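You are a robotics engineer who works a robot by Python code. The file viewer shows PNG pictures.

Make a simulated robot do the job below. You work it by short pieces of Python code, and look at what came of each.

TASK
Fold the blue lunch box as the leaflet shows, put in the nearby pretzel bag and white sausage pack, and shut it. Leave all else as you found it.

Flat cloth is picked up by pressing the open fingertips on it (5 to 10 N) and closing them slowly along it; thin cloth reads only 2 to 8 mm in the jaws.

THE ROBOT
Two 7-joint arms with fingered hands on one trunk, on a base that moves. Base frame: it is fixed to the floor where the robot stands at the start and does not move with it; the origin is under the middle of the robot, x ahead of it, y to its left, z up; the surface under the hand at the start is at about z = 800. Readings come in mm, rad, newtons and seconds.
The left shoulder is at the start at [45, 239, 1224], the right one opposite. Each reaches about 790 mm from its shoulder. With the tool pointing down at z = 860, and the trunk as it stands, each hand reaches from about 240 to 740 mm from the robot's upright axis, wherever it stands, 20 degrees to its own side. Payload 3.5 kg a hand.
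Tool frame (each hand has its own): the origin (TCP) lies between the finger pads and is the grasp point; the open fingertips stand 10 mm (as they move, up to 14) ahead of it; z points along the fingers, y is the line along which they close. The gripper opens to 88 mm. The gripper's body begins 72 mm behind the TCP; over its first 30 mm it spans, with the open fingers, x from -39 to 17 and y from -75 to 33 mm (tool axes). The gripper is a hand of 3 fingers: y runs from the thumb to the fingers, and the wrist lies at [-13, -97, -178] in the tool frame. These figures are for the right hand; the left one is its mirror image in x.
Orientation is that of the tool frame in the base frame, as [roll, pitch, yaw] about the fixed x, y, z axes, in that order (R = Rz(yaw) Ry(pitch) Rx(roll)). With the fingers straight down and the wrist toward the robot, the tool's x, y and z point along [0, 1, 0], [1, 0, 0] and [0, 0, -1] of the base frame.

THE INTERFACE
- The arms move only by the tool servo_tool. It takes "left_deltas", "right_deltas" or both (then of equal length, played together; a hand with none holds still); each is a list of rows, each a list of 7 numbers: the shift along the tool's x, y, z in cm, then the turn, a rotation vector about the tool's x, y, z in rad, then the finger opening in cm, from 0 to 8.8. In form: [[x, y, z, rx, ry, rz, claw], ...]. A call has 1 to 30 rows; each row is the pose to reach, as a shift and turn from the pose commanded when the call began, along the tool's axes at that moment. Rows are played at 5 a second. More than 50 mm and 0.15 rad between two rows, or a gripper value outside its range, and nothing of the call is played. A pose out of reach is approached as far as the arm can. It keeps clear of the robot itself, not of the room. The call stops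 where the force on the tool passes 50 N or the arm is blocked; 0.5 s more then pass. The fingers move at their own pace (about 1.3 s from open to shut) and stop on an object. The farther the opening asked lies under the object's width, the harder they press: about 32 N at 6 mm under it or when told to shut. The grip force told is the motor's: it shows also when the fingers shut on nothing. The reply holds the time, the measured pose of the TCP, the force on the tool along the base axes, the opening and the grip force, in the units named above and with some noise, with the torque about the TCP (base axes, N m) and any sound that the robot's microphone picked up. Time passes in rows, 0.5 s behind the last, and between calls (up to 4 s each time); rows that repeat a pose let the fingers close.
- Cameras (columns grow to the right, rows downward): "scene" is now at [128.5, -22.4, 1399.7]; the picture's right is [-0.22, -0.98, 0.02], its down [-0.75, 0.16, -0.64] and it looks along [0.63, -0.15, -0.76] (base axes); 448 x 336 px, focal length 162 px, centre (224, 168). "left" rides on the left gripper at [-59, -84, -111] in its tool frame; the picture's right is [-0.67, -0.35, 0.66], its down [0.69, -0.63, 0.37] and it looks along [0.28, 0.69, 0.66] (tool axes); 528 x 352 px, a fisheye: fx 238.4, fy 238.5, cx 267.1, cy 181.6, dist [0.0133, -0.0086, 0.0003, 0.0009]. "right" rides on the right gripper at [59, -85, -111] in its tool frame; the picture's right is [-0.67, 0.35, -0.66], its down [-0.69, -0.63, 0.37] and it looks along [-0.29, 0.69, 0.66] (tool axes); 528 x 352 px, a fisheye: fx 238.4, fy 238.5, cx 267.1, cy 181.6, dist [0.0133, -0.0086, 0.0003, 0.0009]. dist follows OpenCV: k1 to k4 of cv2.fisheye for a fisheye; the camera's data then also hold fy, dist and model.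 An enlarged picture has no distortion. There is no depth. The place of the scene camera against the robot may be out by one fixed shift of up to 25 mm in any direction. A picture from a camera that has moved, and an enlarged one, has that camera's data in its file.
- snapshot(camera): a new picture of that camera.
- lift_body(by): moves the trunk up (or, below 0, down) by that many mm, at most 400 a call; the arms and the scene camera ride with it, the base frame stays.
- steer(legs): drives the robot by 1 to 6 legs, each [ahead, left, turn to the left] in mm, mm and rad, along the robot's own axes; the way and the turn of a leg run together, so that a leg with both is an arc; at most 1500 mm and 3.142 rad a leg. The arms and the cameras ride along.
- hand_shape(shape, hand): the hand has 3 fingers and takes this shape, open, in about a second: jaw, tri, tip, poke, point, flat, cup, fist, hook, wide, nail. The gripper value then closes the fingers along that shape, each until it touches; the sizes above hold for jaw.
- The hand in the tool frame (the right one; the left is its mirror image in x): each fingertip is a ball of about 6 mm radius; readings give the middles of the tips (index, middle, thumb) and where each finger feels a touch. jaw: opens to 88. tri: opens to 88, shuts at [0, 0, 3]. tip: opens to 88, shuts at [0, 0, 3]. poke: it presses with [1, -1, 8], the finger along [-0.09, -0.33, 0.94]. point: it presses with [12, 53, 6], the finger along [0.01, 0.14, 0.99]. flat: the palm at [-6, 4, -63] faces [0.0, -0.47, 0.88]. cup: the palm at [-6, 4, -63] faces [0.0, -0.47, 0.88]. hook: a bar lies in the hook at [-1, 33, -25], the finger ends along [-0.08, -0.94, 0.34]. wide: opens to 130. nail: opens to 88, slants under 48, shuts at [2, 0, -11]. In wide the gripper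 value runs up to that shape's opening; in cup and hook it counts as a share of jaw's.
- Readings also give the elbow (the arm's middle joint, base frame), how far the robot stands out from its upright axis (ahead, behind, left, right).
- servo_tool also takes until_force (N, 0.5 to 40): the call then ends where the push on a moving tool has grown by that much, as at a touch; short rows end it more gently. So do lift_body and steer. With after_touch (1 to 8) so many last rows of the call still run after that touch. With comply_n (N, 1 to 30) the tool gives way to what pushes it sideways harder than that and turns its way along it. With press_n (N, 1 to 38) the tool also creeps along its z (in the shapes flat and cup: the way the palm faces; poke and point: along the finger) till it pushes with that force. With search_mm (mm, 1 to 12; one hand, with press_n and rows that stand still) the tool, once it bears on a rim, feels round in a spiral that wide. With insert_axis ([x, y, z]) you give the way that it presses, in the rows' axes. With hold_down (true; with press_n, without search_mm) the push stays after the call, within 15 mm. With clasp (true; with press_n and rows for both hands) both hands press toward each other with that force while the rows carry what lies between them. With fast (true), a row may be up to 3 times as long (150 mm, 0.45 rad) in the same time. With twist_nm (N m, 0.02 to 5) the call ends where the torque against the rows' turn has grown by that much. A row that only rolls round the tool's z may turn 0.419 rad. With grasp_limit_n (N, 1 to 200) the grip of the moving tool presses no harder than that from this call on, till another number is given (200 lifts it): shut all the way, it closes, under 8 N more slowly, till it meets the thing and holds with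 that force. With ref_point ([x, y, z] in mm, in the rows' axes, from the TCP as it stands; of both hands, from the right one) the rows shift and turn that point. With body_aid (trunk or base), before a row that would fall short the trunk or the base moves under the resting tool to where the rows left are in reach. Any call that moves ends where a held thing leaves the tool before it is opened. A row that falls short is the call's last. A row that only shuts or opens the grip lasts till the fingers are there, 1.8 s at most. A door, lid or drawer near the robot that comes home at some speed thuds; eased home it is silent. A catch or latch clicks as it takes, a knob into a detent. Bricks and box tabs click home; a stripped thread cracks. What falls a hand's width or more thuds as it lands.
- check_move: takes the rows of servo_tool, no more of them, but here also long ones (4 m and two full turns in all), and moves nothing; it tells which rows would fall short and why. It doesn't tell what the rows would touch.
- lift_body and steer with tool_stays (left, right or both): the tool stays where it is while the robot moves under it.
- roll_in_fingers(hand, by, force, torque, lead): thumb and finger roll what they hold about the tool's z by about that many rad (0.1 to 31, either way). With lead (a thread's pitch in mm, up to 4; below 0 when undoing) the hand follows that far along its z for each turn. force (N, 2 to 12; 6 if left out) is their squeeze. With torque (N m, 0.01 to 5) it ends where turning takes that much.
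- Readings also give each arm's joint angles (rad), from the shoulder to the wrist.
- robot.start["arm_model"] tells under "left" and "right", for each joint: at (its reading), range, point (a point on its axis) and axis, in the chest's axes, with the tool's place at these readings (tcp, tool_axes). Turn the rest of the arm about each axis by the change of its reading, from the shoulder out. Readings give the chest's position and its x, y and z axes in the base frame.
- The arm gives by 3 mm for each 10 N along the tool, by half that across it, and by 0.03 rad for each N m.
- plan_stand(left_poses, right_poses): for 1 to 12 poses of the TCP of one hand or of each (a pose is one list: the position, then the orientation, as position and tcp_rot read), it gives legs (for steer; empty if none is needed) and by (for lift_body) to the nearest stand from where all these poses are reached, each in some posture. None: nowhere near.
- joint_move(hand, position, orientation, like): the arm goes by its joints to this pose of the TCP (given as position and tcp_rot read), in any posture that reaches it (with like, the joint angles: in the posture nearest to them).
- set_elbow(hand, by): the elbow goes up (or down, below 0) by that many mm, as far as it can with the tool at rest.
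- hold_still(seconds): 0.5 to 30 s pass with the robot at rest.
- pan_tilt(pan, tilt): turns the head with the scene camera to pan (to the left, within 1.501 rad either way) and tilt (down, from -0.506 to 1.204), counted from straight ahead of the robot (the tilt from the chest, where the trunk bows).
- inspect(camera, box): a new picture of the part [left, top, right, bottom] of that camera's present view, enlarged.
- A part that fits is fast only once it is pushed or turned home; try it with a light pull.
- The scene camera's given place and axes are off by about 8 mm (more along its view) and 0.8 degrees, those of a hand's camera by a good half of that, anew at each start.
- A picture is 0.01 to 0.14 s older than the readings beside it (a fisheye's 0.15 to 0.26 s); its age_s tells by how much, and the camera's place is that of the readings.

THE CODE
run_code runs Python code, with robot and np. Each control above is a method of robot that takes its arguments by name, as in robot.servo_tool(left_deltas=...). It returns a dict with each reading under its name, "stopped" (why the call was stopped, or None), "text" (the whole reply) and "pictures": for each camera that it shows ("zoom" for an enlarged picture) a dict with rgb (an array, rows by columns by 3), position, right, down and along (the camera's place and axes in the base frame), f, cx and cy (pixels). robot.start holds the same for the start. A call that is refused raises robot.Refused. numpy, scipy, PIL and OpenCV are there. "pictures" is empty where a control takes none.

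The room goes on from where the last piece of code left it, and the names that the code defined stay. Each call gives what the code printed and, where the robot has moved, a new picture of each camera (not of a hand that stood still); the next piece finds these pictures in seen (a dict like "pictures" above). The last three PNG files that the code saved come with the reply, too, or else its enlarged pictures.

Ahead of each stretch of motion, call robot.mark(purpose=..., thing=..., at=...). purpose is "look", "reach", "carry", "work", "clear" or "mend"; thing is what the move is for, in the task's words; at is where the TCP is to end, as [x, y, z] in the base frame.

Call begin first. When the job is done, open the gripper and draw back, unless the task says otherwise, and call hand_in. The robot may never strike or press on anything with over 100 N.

Request:
begin()

```text
The code runs in /workdir/runs/start0.
time_s: 0.0
left_position: [436.1, 130.5, 1026.6]
left_tcp_rot: [-3.139, 0.0, 1.571]
left_ft_force: [0.5, 0.0, -0.1]
left_wrist_torque: [0.02, 0.01, 0.01]
left_width: 87.6
left_grasp_force: 0.1
left_shape: jaw
left_fingertips: [[-5.5, 49.3, 1.6], [9.1, 49.9, 3.3], [0.1, -50.3, 1.1]]
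left_joint angles: [0.796, 0.649, -0.585, 2.238, 1.473, -2.436, 1.983]
left_elbow: [253.7, 379.6, 1059.9]
right_position: [404.7, -246.8, 1009.9]
right_tcp_rot: [-3.141, 0.001, 1.57]
right_ft_force: [-0.1, 0.0, 0.6]
right_wrist_torque: [-0.04, 0.0, -0.01]
right_width: 87.6
right_grasp_force: 0.1
right_shape: jaw
right_fingertips: [[5.0, 49.6, 2.7], [-8.7, 50.2, 3.6], [0.0, -50.1, 0.9]]
right_joint angles: [0.442, -0.148, 0.288, 2.393, 1.131, -2.82, 0.991]
right_elbow: [162.9, -194.5, 951.1]
trunk travel left (down, up): [-297.0, 158.0]
robot x, y, heading: [-0.7, 4.5, 0.003]
stands out: [501.0, 230.0, 451.0, 315.0]
chest position: [-7.0, 0.3, 1221.5]
chest axes: [[0.9976, 0.0, -0.0697], [0.0, 1.0, -0.0003], [0.0697, 0.0003, 0.9976]]
head pan, tilt: [-0.218, 0.801]
at 0 s; pictures: scene, right, left
```

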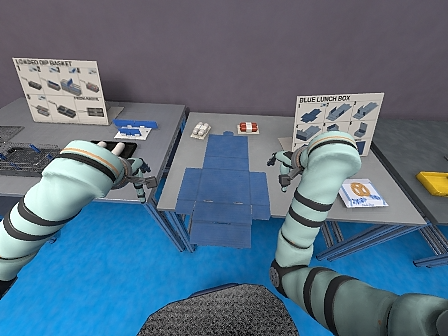

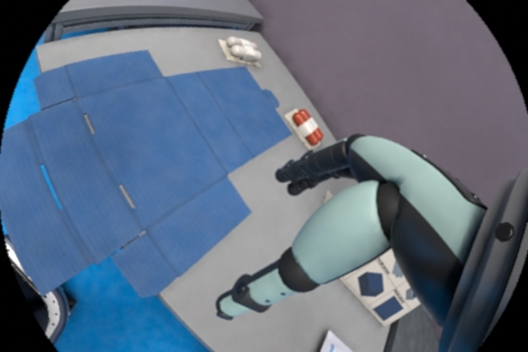

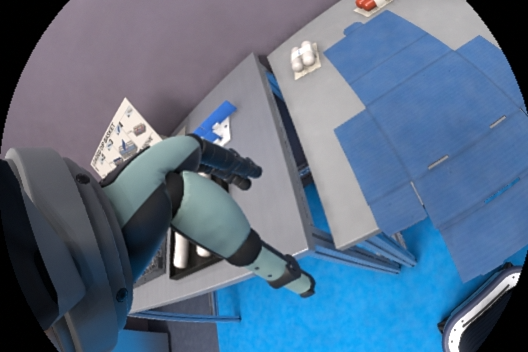

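```python
from PIL import Image
print(robot.start.keys())
for k,v in robot.start['pictures'].items():
    print(k,{a:(b if a!='rgb' else b.shape) for a,b in v.items()})
r=robot.inspect(camera='scene',box=[285,85,395,165])
Image.fromarray(r['pictures']['zoom']['rgb']).save('a.png')
print(r['text'])
r=robot.inspect(camera='scene',box=[160,110,300,260])
Image.fromarray(r['pictures']['zoom']['rgb']).save('b.png')
print(r['text'])
print(robot.start['arm_model'])
```

```text
dict_keys(['stopped', 'text', 'time_s', 'left_position', 'left_tcp_rot', 'left_ft_force', 'left_wrist_torque', 'left_width', 'left_grasp_force', 'left_shape', 'left_fingertips', 'left_joint angles', 'left_elbow', 'right_position', 'right_tcp_rot', 'right_ft_force', 'right_wrist_torque', 'right_width', 'right_grasp_force', 'right_shape', 'right_fingertips', 'right_joint angles', 'right_elbow', 'trunk travel left (down, up)', 'robot x, y, heading', 'stands out', 'chest position', 'chest axes', 'head pan, tilt', 'pictures', 'arm_model'])
scene {'position': array([ 128.5,  -22.4, 1399.7]), 'right': array([-0.2156, -0.9764,  0.0153]), 'down': array([-0.7485,  0.1552, -0.6448]), 'along': array([ 0.6271, -0.1505, -0.7642]), 'f': 162.1, 'cx': 224.0, 'cy': 168.0, 'age_s': 0.043, 'rgb': (336, 448, 3)}
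right {'position': array([ 320.2, -187.8, 1121. ]), 'right': array([ 0.3494, -0.6705,  0.6545]), 'down': array([-0.6289, -0.6856, -0.3665]), 'along': array([ 0.6945, -0.2836, -0.6612]), 'f': 238.4, 'cx': 267.1, 'cy': 181.6, 'fy': 238.5, 'dist': array([ 0.0133, -0.0086,  0.0003,  0.0009]), 'model': 'fisheye', 'age_s': 0.218, 'rgb': (352, 528, 3)}
left {'position': array([ 352.9,   70.8, 1135.7]), 'right': array([-0.3486, -0.6699, -0.6555]), 'down': array([-0.6301,  0.6853, -0.3652]), 'along': array([ 0.6939,  0.2858, -0.661 ]), 'f': 238.4, 'cx': 267.1, 'cy': 181.6, 'fy': 238.5, 'dist': array([ 0.0133, -0.0086,  0.0003,  0.0009]), 'model': 'fisheye', 'age_s': 0.246, 'rgb': (352, 528, 3)}
4.07 times; it has an f, cx and cy of its own
2.24 times; it has an f, cx and cy of its own
{'left': {'at': [0.79622, 0.64856, -0.58451, 2.23751, 1.47323, -2.43683, 1.98182], 'range': [[-1.15192, 2.96706], [-0.40143, 2.56563], [-2.56563, 2.56563], [0.03491, 2.51327], [-2.86234, 2.86234], [-2.86234, 2.86234], [-3.00197, 3.00197]], 'point': [[37.3, 172.7, 1.1], [51.5, 238.3, 6.9], [112.3, 285.4, -40.6], [274.8, 376.8, -142.9], [316.4, 302.4, -99.0], [345.1, 143.2, 8.8], [381.2, 143.2, -32.7]], 'axis': [[0.0007, -0.9553, -0.2958], [0.6979, -0.2114, 0.6843], [-0.6729, -0.5207, 0.5254], [-0.1805, -0.5732, -0.7993], [-0.1477, 0.8192, -0.5542], [-0.9271, 0.3459, -0.1442], [-0.6568, -0.0002, 0.754]], 'slides': [False, False, False, False, False, False, False], 'tcp': [454.3, 130.5, -161.8], 'tool_axes': [[-0.0002, 1.0, 0.0001], [0.9975, 0.0002, 0.0708], [0.0708, 0.0001, -0.9975]]}, 'right': {'at': [0.44087, -0.14783, 0.28885, 2.39232, 1.13045, -2.8208, 0.99152], 'range': [[-1.15192, 2.96706], [-0.40143, 2.56563], [-2.56563, 2.56563], [0.03491, 2.51327], [-2.86234, 2.86234], [-2.86234, 2.86234], [-3.00197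, 3.00197]], 'point': [[37.3, -173.3, 1.0], [45.8, -240.2, 2.8], [80.7, -224.5, -79.0], [188.7, -192.6, -259.5], [247.1, -213.9, -186.4], [313.7, -259.4, -9.5], [349.8, -259.4, -51.0]], 'axis': [[-0.0006, -0.9554, 0.2953], [-0.9035, -0.126, -0.4097], [0.3867, 0.173, -0.9058], [-0.0799, -0.9723, -0.2198], [0.3426, -0.2338, 0.9099], [0.8751, -0.4739, 0.0985], [0.6567, 0.0004, -0.7542]], 'slides': [False, False, False, False, False, False, False], 'tcp': [422.9, -246.6, -180.1], 'tool_axes': [[-0.0003, 1.0, 0.0003], [0.9975, 0.0002, 0.0705], [0.0705, 0.0003, -0.9975]]}}
at 0 s; pictures: a.png, b.png
```

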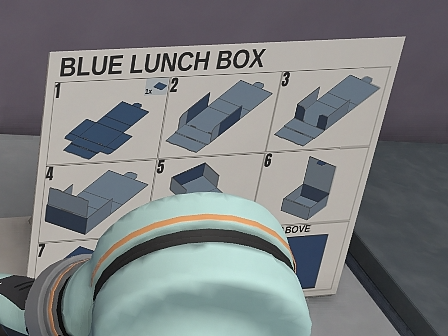

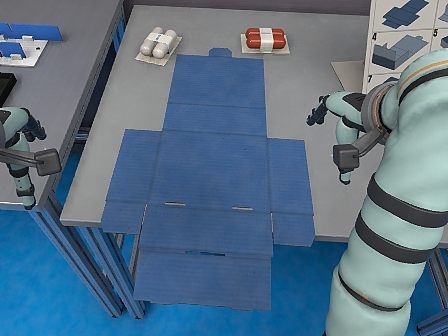

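```python
def zoom(cam,box,name,up=2):
    r=robot.inspect(camera=cam,box=list(box))
    p=r['pictures']['zoom']
    im=Image.fromarray(p['rgb'])
    if up!=1: im=im.resize((im.width*up,im.height*up),Image.LANCZOS)
    im.save(name)
    return p
zoom('scene',[294,98,350,140],'a.png')
zoom('scene',[330,94,386,136],'b.png')
zoom('scene',[294,118,378,165],'c.png')
```

```text
at 0 s; pictures: a.png, b.png, c.png
```

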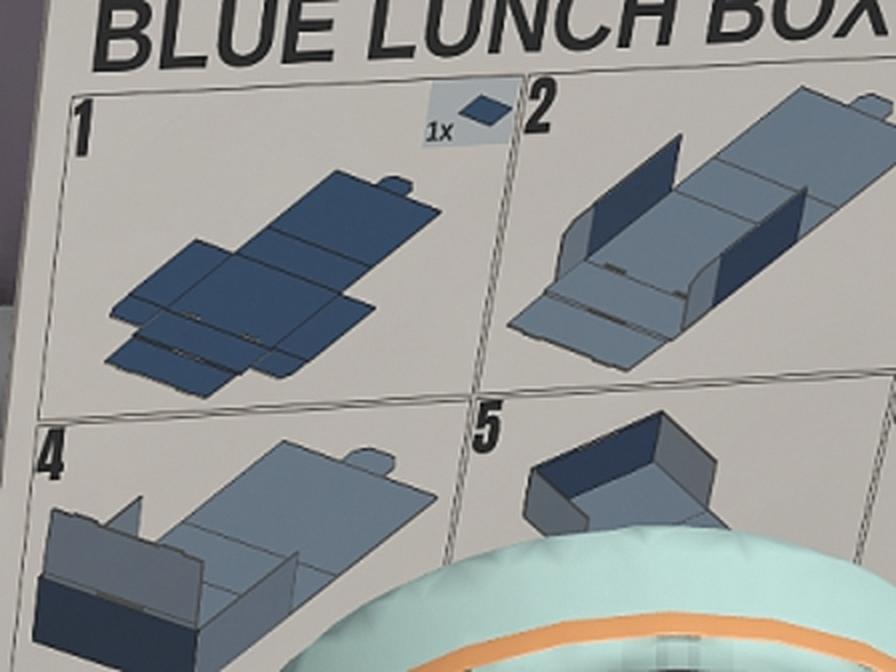

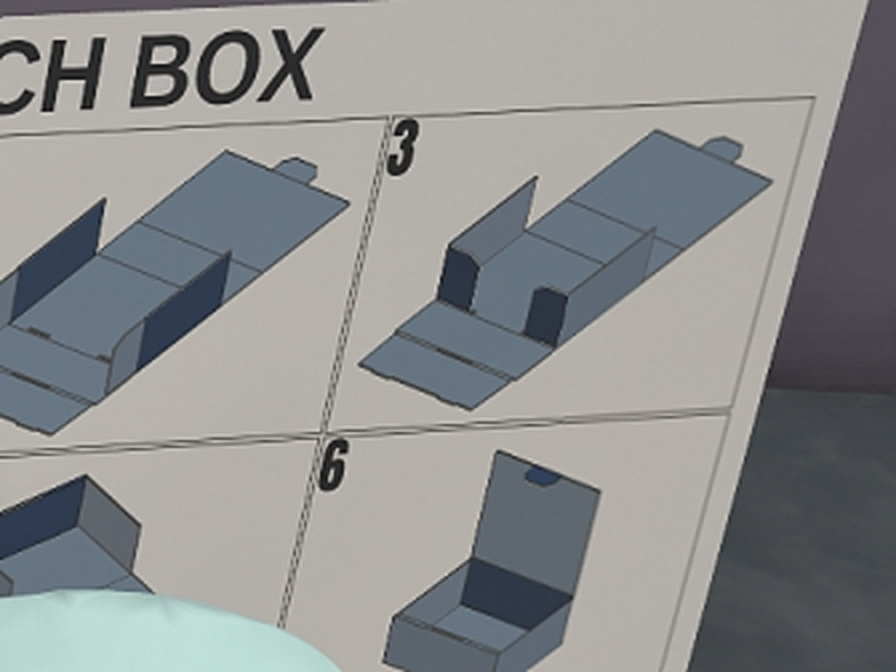

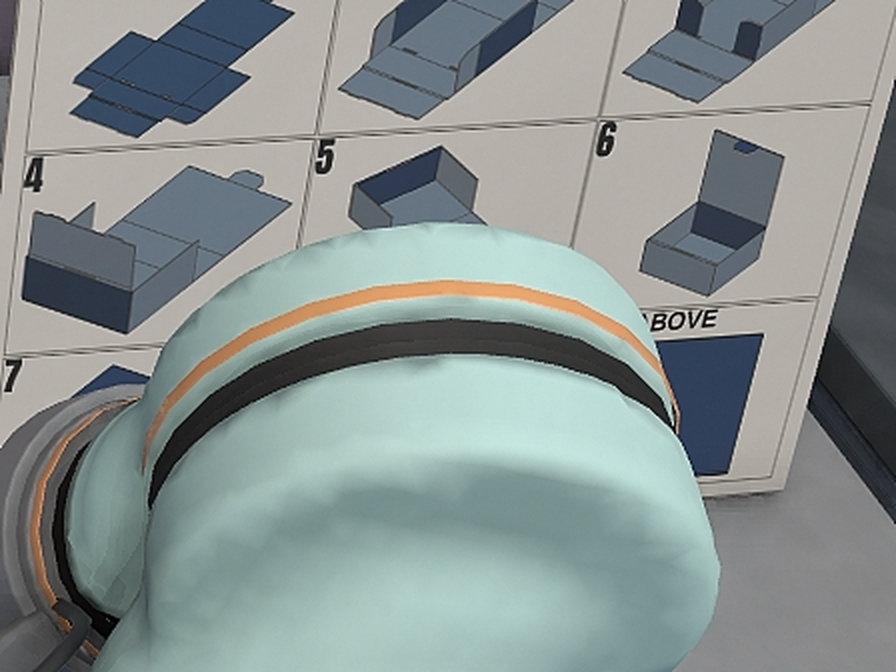

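```python
zoom('right',[335,235,425,330],'a.png')
zoom('right',[0,90,170,300],'b.png')
zoom('left',[370,90,528,290],'c.png')
```

```text
at 0 s; pictures: a.png, b.png, c.png
```

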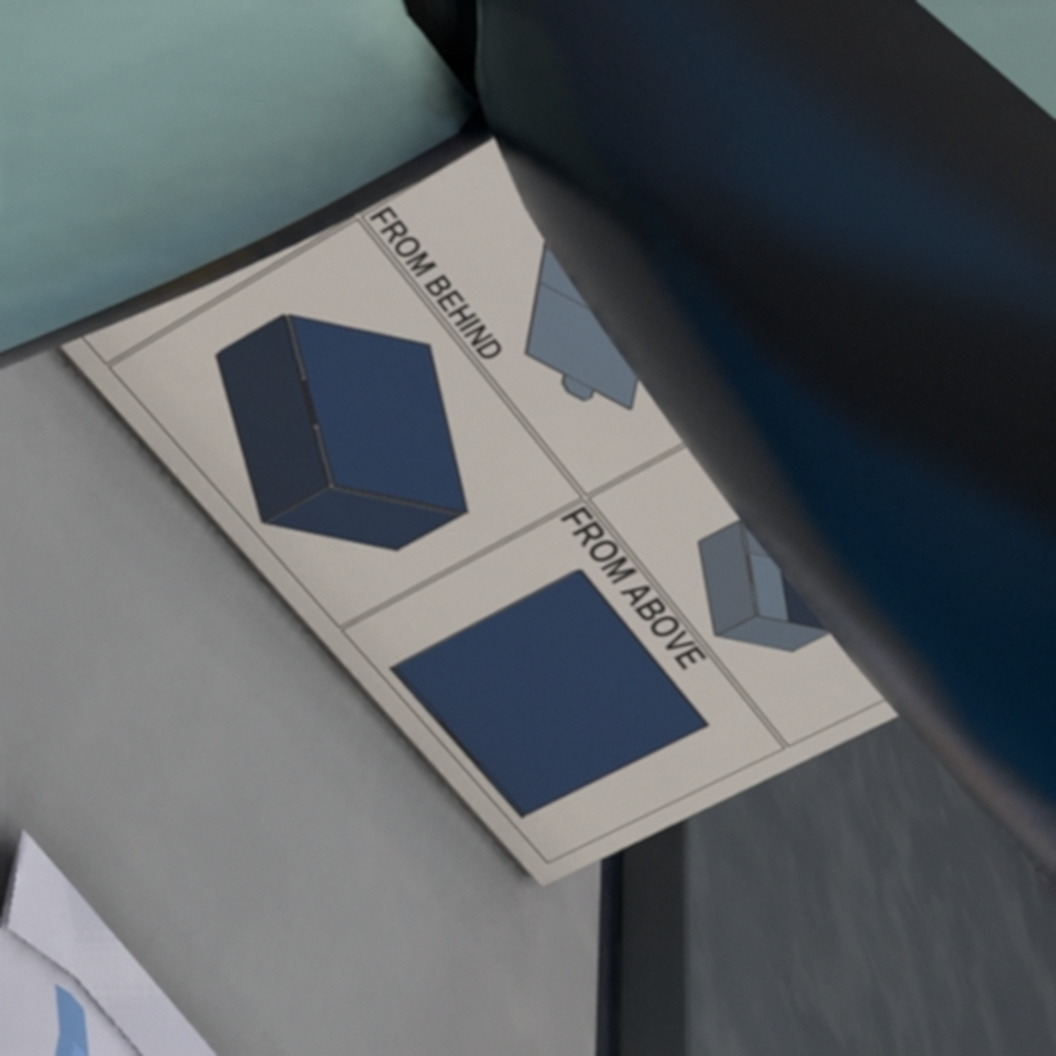

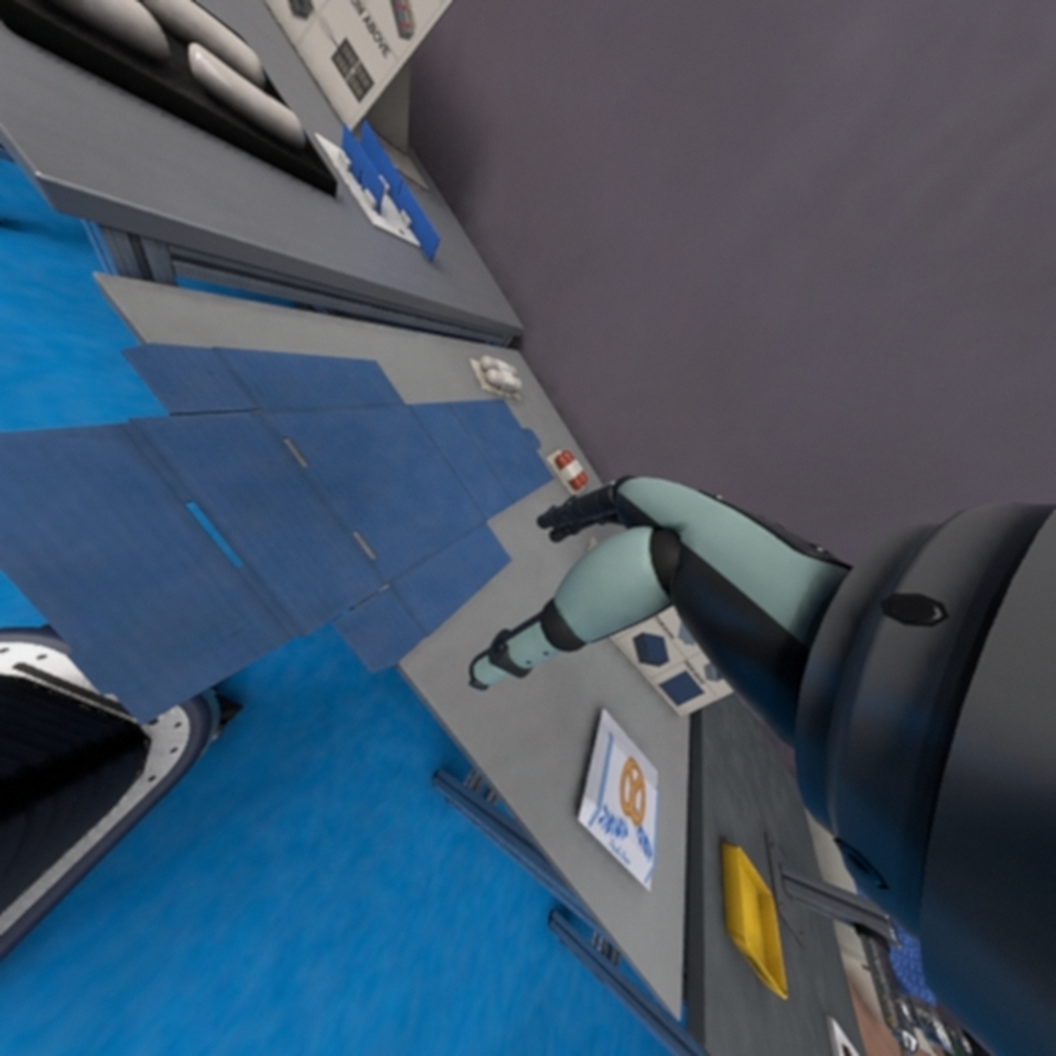

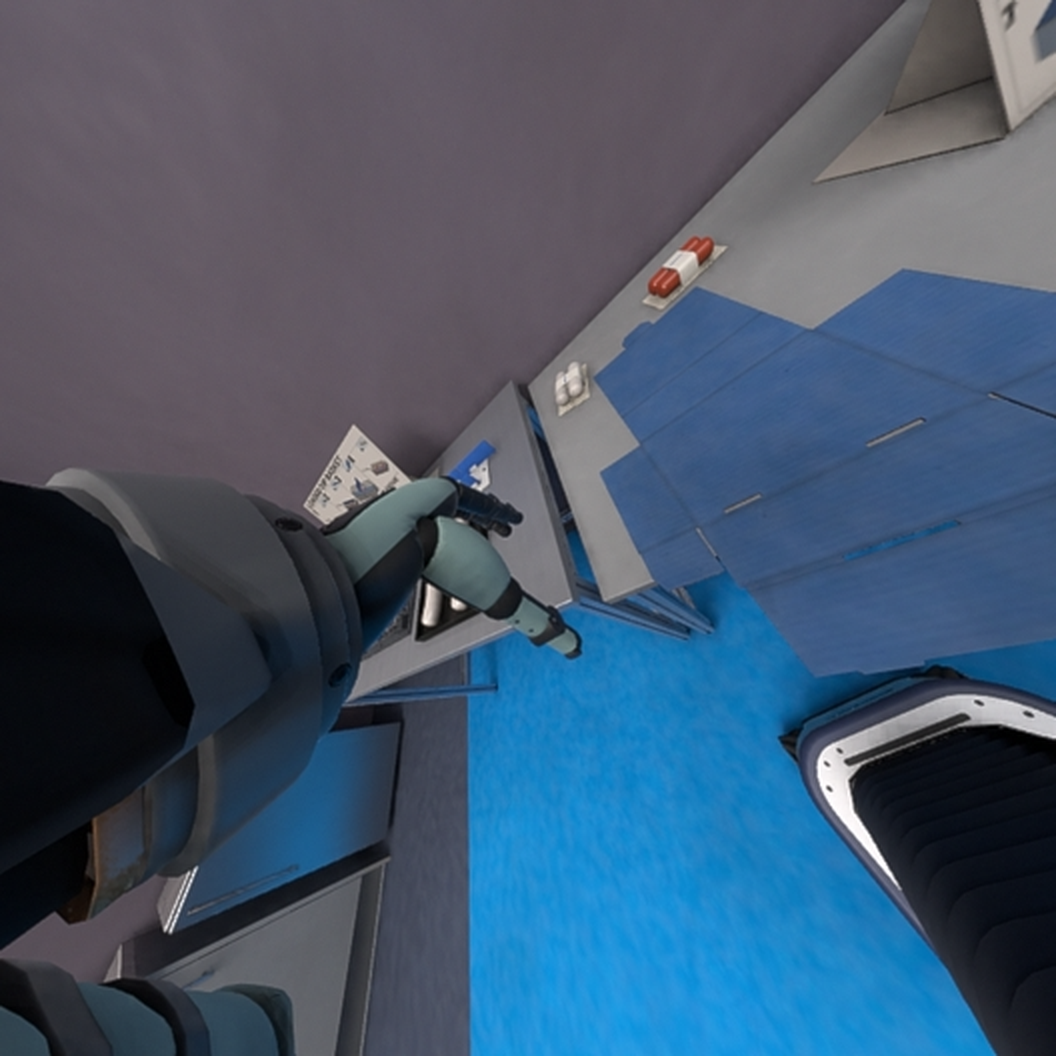

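```python
import cv2
from PIL import ImageDraw
from scipy.spatial.transform import Rotation as Rot
def proj(p,X):
    X=np.asarray(X,float); d=X-p['position']
    x=d@p['right']; y=d@p['down']; z=d@p['along']
    if p.get('model')=='fisheye':
        r=np.hypot(x,y); th=np.arctan2(r,z); k=p['dist']
        td=th*(1+k[0]*th**2+k[1]*th**4+k[2]*th**6+k[3]*th**8)
        s=td/np.maximum(r,1e-9)
        return np.stack([p['cx']+p['f']*x*s,p['cy']+p.get('fy',p['f'])*y*s],-1)
    z=np.where(z>1e-6,z,1e-6)
    return np.stack([p['cx']+p['f']*x/z,p['cy']+p['f']*y/z],-1)
def ray(p,u,v):
    x=(u-p['cx'])/p['f']; y=(v-p['cy'])/p.get('fy',p['f'])
    if p.get('model')=='fisheye':
        td=np.hypot(x,y); th=td; k=p['dist']
        for _ in range(20): th=td/(1+k[0]*th**2+k[1]*th**4+k[2]*th**6+k[3]*th**8)
        s=np.sin(th)/max(td,1e-9); d=x*s*p['right']+y*s*p['down']+np.cos(th)*p['along']
    else: d=x*p['right']+y*p['down']+p['along']
    return d/np.linalg.norm(d)
def onz(p,u,v,z):
    d=ray(p,u,v); return p['position']+d*(z-p['position'][2])/d[2]
def tri(obs):
    A=np.zeros((3,3));b=np.zeros(3)
    for p,u,v in obs:
        d=ray(p,u,v);M=np.eye(3)-np.outer(d,d);A+=M;b+=M@p['position']
    X=np.linalg.solve(A,b)
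    return X,[float(np.linalg.norm(np.cross(X-p['position'],ray(p,u,v)))) for p,u,v in obs]
def ortho(p,z,xr,yr,s=1.5,grid=50,name=None):
    xs=np.arange(xr[1],xr[0],-1/s); ys=np.arange(yr[1],yr[0],-1/s)
    Y,X=np.meshgrid(ys,xs); P=np.stack([X,Y,np.full_like(X,z)],-1)
    uv=proj(p,P).astype(np.float32)
    im=cv2.remap(p['rgb'],uv[...,0]-0.5*0,uv[...,1]-0.5*0,cv2.INTER_CUBIC)
    im=Image.fromarray(im); d=ImageDraw.Draw(im)
    if grid:
        for x in range(int(np.ceil(xr[0]/grid))*grid,int(xr[1]),grid):
            for y in range(int(np.ceil(yr[0]/grid))*grid,int(yr[1]),grid):
                u=(yr[1]-y)*s;v=(xr[1]-x)*s
                d.line([u-3,v,u+3,v],fill=(255,255,0));d.line([u,v-3,u,v+3],fill=(255,255,0))
            d.text((2,(xr[1]-x)*s),str(x),fill=(255,0,0))
        for y in range(int(np.ceil(yr[0]/grid))*grid,int(yr[1]),grid):
            d.text(((yr[1]-y)*s,2),str(y),fill=(255,0,0))
    if name: im.save(name)
    return im
S0=robot.start['pictures']
zs=robot.inspect(camera='scene',box=[160,110,300,260])['pictures']['zoom']
print({a:b for a,b in zs.items() if a!='rgb'})
ortho(zs,800,(200,950),(-350,200),1.4,name='a.png')
ortho(S0['right'],800,(200,950),(-350,200),1.4,name='b.png')
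ortho(S0['left'],800,(200,950),(-350,200),1.4,name='c.png')
```

```text
{'position': array([ 128.5,  -22.4, 1399.7]), 'right': array([-0.2156, -0.9764,  0.0153]), 'down': array([-0.7485,  0.1552, -0.6448]), 'along': array([ 0.6271, -0.1505, -0.7642]), 'f': 363.1, 'cx': 210.6, 'cy': 129.9, 'age_s': 0.043}
at 0 s; pictures: a.png, b.png, c.png
```

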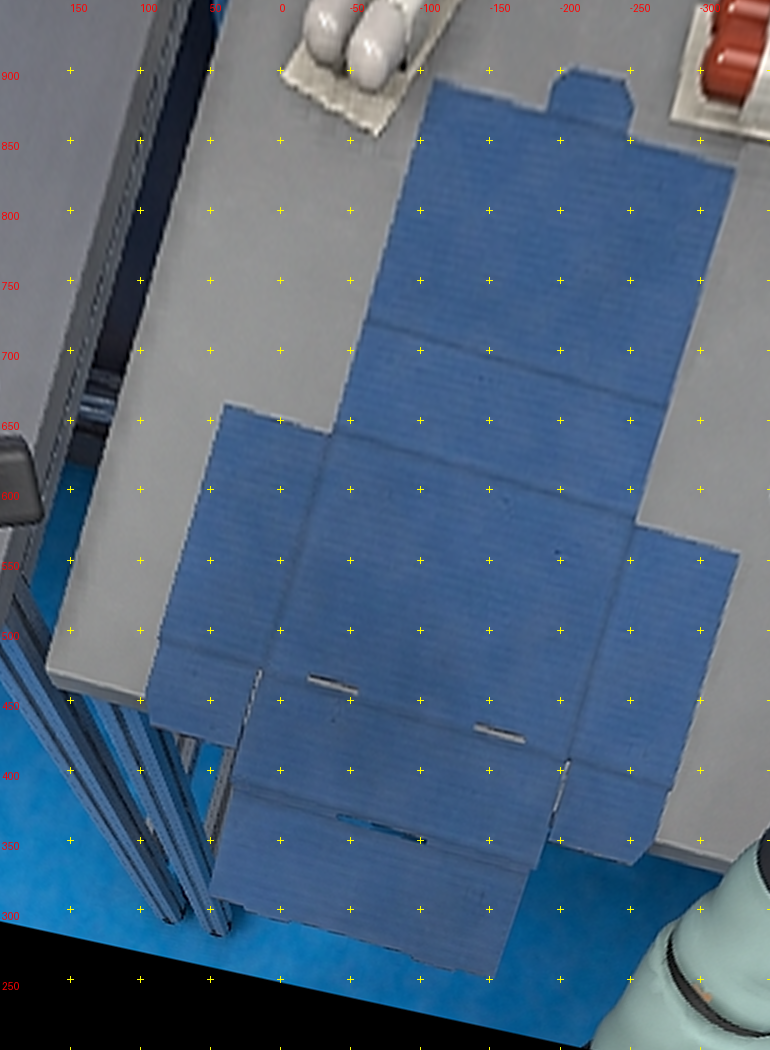

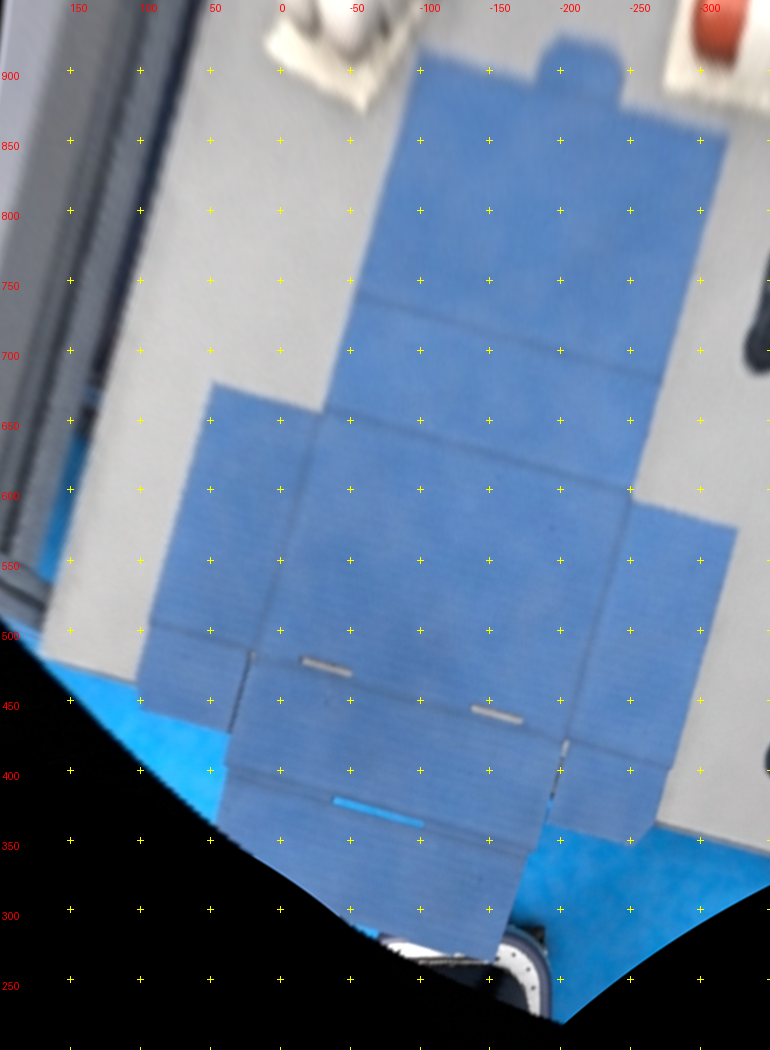

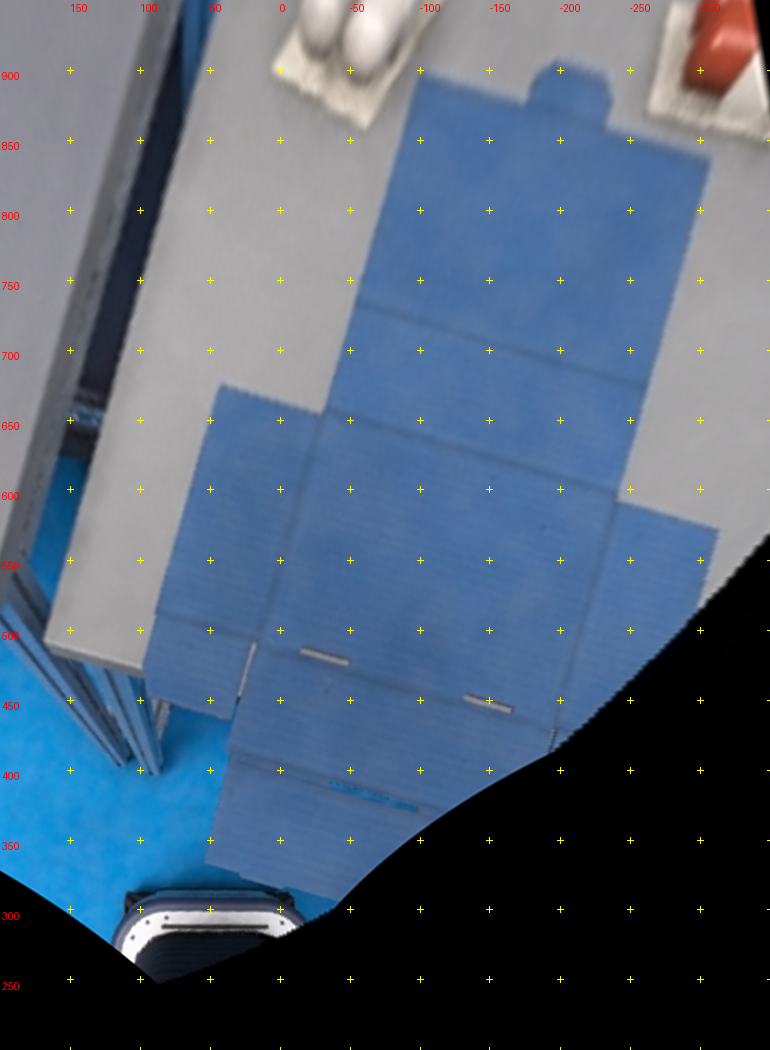

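```python
def zoom_at(cam,X,half,base=None):
    p=base if base is not None else robot.snapshot(camera=cam)['pictures'][cam]
    u,v=proj(p,X); H,W=p['rgb'].shape[:2]
    hw,hh=(half,half*0.75) if cam=='scene' else (half,half)
    u=min(max(u,hw),W-hw); v=min(max(v,hh),H-hh)
    return robot.inspect(camera=cam,box=[int(round(u-hw)),int(round(v-hh)),int(round(u+hw)),int(round(v+hh))])['pictures']['zoom']
class Fr:
    def __init__(s,o,yaw):
        s.o=np.array(o,float); s.yaw=yaw; s.R=Rot.from_euler('z',yaw).as_matrix()
    def w(s,p): return np.asarray(p,float)@s.R.T+s.o
    def l(s,p): return (np.asarray(p,float)-s.o)@s.R
B=Fr([455,-90,800],np.radians(-15.5))
def mosaic(ps,F,h,ur,vr,s=3,grid=20,name=None,gain=1):
    us=ur[1]-(np.arange(int((ur[1]-ur[0])*s)))/s; vs=vr[1]-(np.arange(int((vr[1]-vr[0])*s)))/s
    V,U=np.meshgrid(vs,us); P=F.w(np.stack([U,V,np.full_like(U,h)],-1))
    out=np.zeros(P.shape,np.uint8); best=np.zeros(P.shape[:2])
    for p in ps:
        uv=proj(p,P).astype(np.float32)-0.5; H,W=p['rgb'].shape[:2]
        m=np.minimum(np.minimum(uv[...,0],W-1-uv[...,0]),np.minimum(uv[...,1],H-1-uv[...,1]))
        im=cv2.remap(p['rgb'],uv[...,0],uv[...,1],cv2.INTER_CUBIC)
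        k=m>best; out[k]=im[k]; best[k]=m[k]
    out=np.clip(out.astype(float)*gain,0,255).astype(np.uint8)
    im=Image.fromarray(out); d=ImageDraw.Draw(im)
    if grid:
        for x in range(int(np.ceil(ur[0]/grid))*grid,int(ur[1])+1,grid):
            for y in range(int(np.ceil(vr[0]/grid))*grid,int(vr[1])+1,grid):
                a=(vr[1]-y)*s;b=(ur[1]-x)*s
                d.line([a-2,b,a+2,b],fill=(255,255,0));d.line([a,b-2,a,b+2],fill=(255,255,0))
            d.text((2,(ur[1]-x)*s-5),str(x),fill=(255,0,0))
        for y in range(int(np.ceil(vr[0]/grid))*grid,int(vr[1])+1,grid):
            d.text(((vr[1]-y)*s-8,2),str(y),fill=(255,0,0))
    if name: im.save(name)
    return im
tiles_s=[zoom_at('scene',B.w([u,v,0]),37,S0['scene']) for u in (-140,-20,110,280,420) for v in (-120,110)]
print([ (t['f'],t['rgb'].shape) for t in tiles_s[:2]])
mosaic(tiles_s,B,0,(-200,200),(-220,220),3,name='a.png',gain=1.3)
mosaic(tiles_s,B,0,(150,620),(-220,240),2.5,name='b.png',gain=1.3)
tiles_r=[zoom_at('right',B.w([u,v,0]),44,S0['right']) for u in (-140,-40,60,170,300,420) for v in (-160,-50,60,160)]
print([ (t['f'],t['rgb'].shape) for t in tiles_r])
mosaic(tiles_r,B,0,(-200,200),(-220,220),3,name='c.png',gain=1.1)
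```

```text
[(981.3, (336, 448, 3)), (981.3, (336, 448, 3))]
[(304.0, (528, 528, 3)), (254.5, (528, 528, 3)), (226.4, (528, 528, 3)), (267.4, (528, 528, 3)), (831.9, (528, 528, 3)), (738.1, (528, 528, 3)), (493.7, (528, 528, 3)), (283.3, (528, 528, 3)), (1189.0, (528, 528, 3)), (1072.6, (528, 528, 3)), (778.1, (528, 528, 3)), (539.5, (528, 528, 3)), (1363.6, (528, 528, 3)), (1250.0, (528, 528, 3)), (1016.7, (528, 528, 3)), (773.2, (528, 528, 3)), (1386.9, (528, 528, 3)), (1300.0, (528, 528, 3)), (1102.9, (528, 528, 3)), (885.5, (528, 528, 3)), (1346.7, (528, 528, 3)), (1282.9, (528, 528, 3)), (1132.4, (528, 528, 3)), (958.7, (528, 528, 3))]
at 0 s; pictures: a.png, b.png, c.png
```

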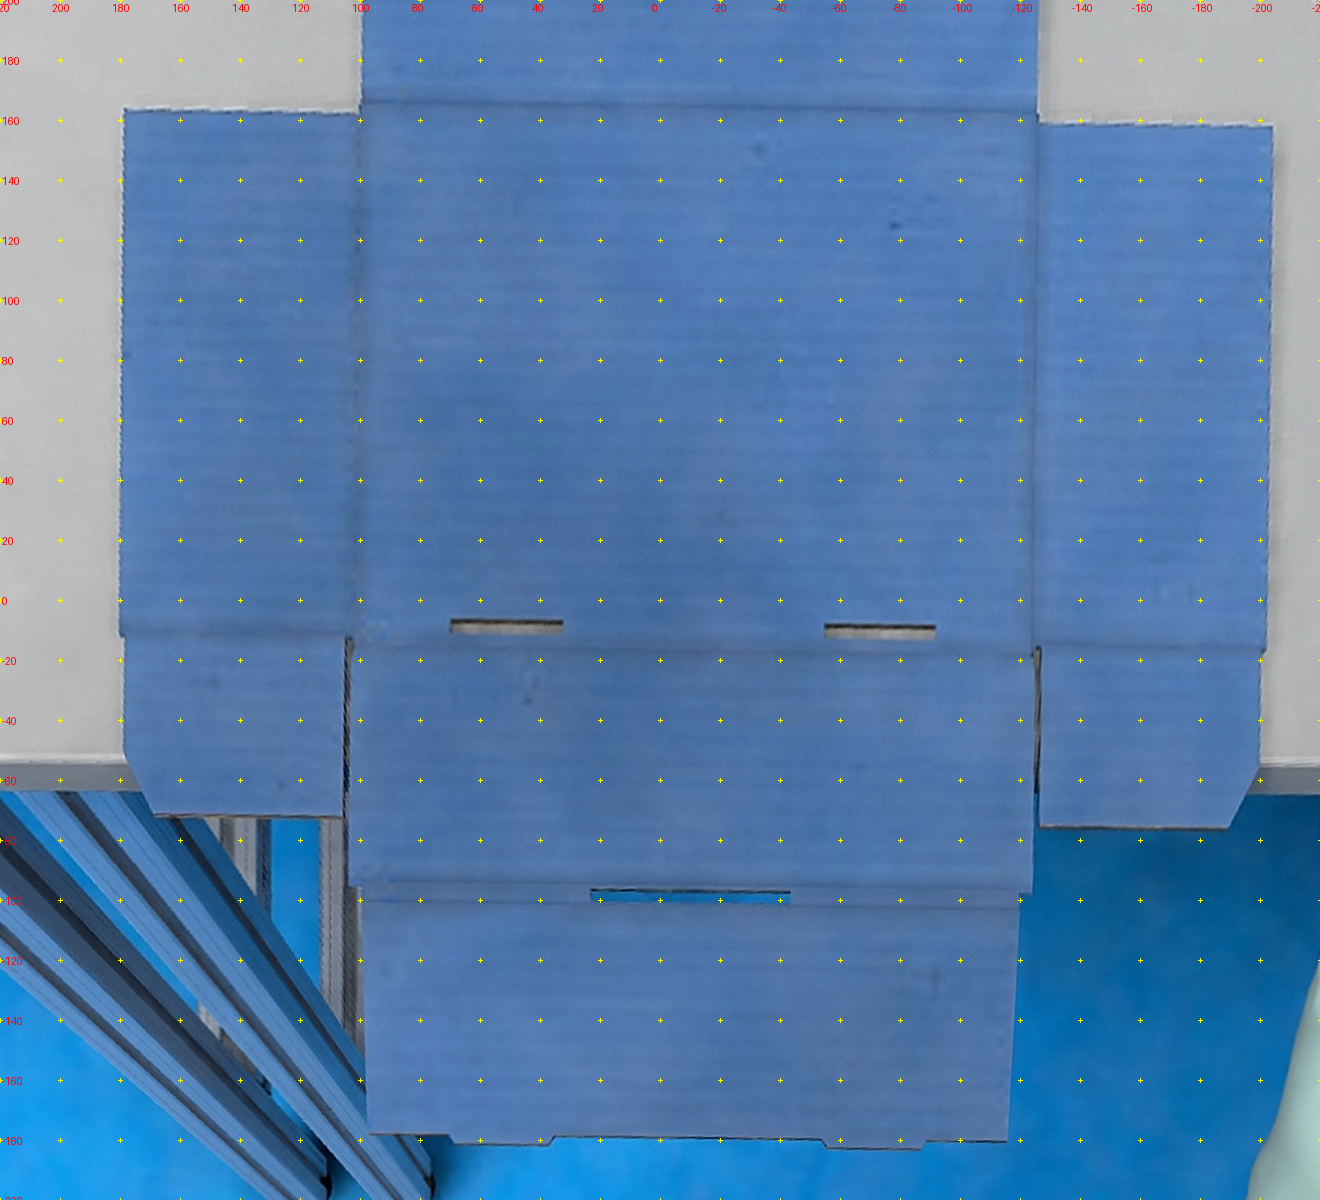

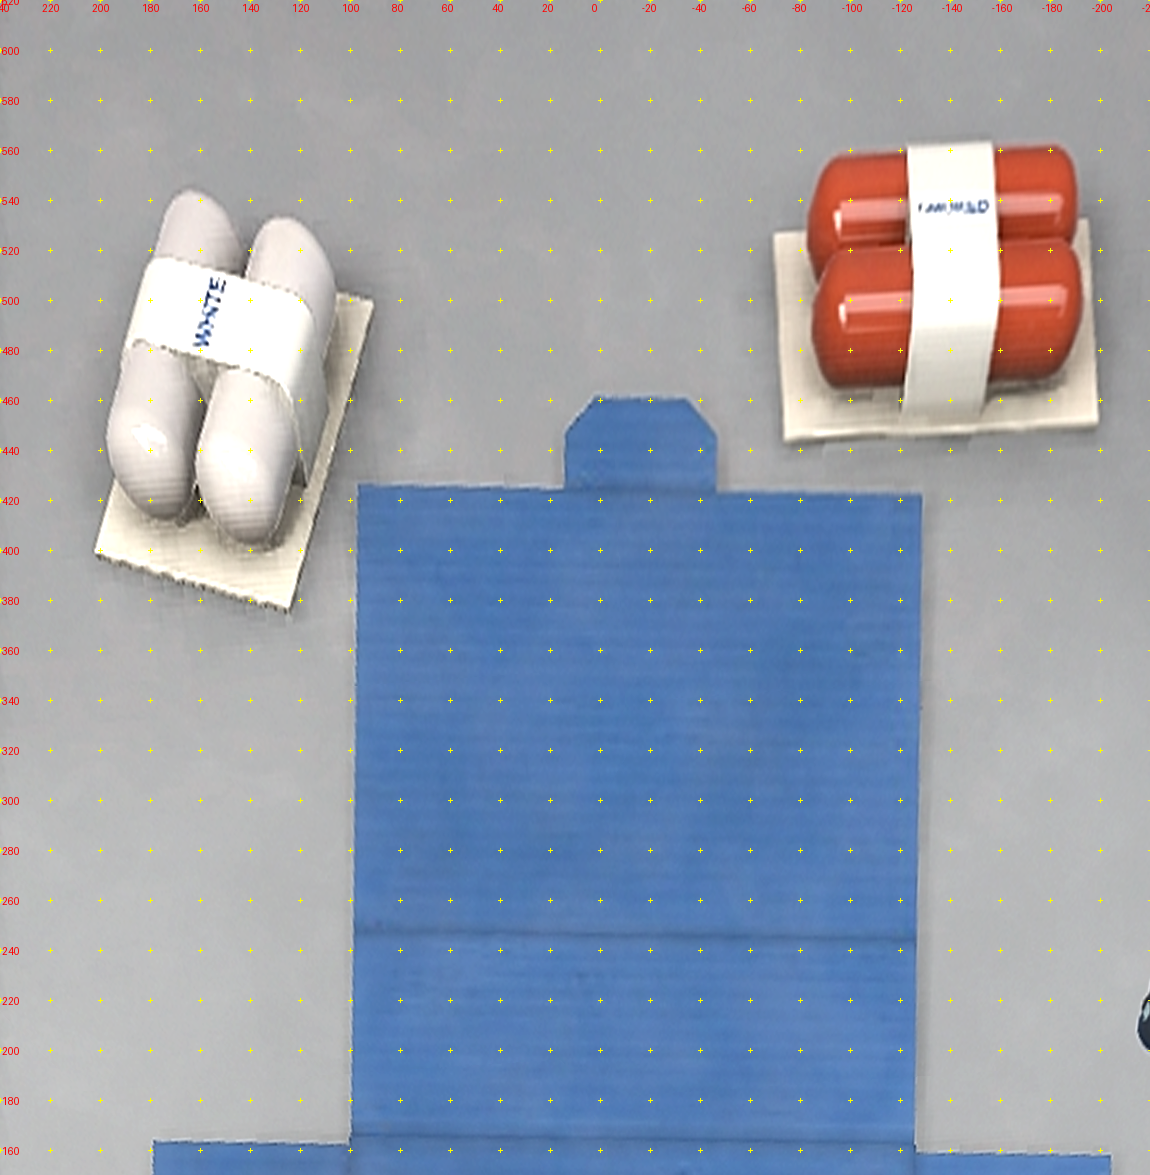

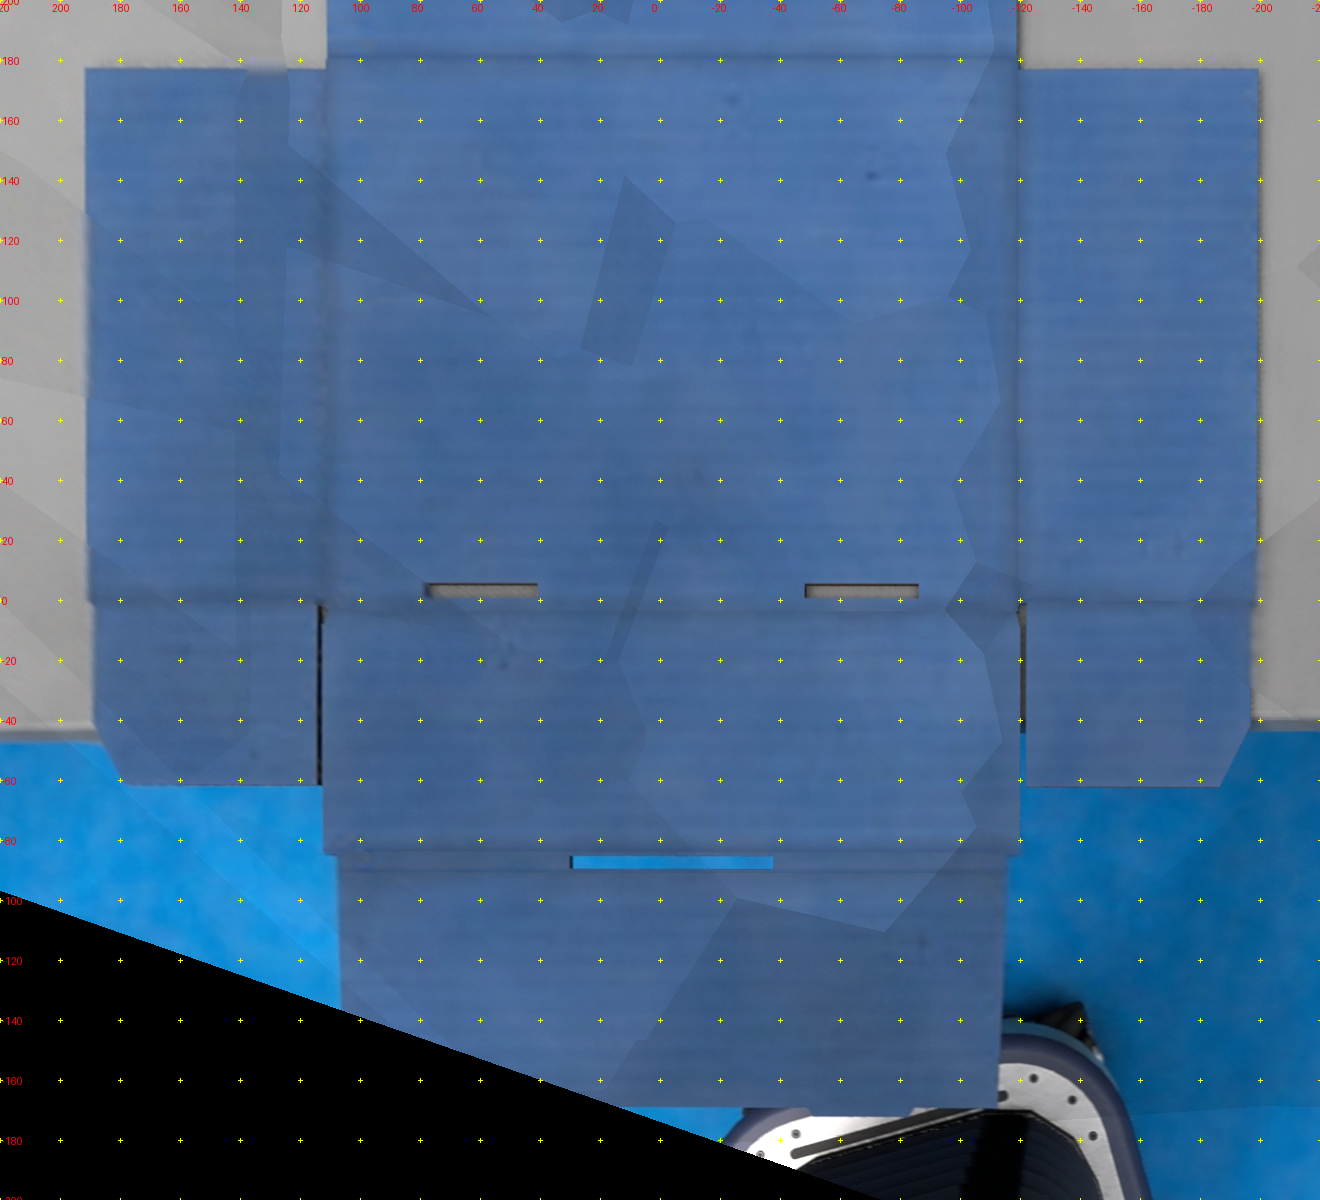

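```python
tiles_l=[zoom_at('left',B.w([u,v,0]),44,S0['left']) for u in (-140,-40,60,170,300,420) for v in (-160,-50,60,160)]
mosaic(tiles_l,B,0,(-200,200),(-220,220),3,name='a.png',gain=1.1)
i1=mosaic(tiles_l,B,0,(230,500),(-160,160),2.5)
i2=mosaic(tiles_r,B,0,(230,500),(-160,160),2.5)
im=Image.new('RGB',(1600,i1.height)); im.paste(i1,(0,0)); im.paste(i2,(800,0)); im.save('b.png')
def toolR(r,h): return Rot.from_euler('xyz',r[h+'_tcp_rot']).as_matrix()
def tips_w(r,h): return np.array(r[h+'_fingertips'])@toolR(r,h).T+np.array(r[h+'_position'])
def overlay(p,pts,up=2,rad=6,col=(255,0,0),im=None):
    if im is None:
        im=Image.fromarray(p['rgb']); im=im.resize((im.width*up,im.height*up),Image.LANCZOS)
    d=ImageDraw.Draw(im)
    for X in pts:
        u,v=proj(p,X)*up; rr=rad*p['f']*up/abs((X-p['position'])@p['along']) if p.get('model')!='fisheye' else rad*p['f']*up/np.linalg.norm(X-p['position'])
        d.ellipse([u-rr,v-rr,u+rr,v+rr],outline=col)
    return im
ims=[]
for h in ('left','right'):
    t=tips_w(robot.start,h)
    z=zoom_at('scene',t.mean(0),37,S0['scene']); ims.append(overlay(z,t))
im=Image.new('RGB',(1792,672)); im.paste(ims[0],(0,0)); im.paste(ims[1],(896,0)); im.save('c.png')
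```

```text
at 0 s; pictures: a.png, b.png, c.png
```

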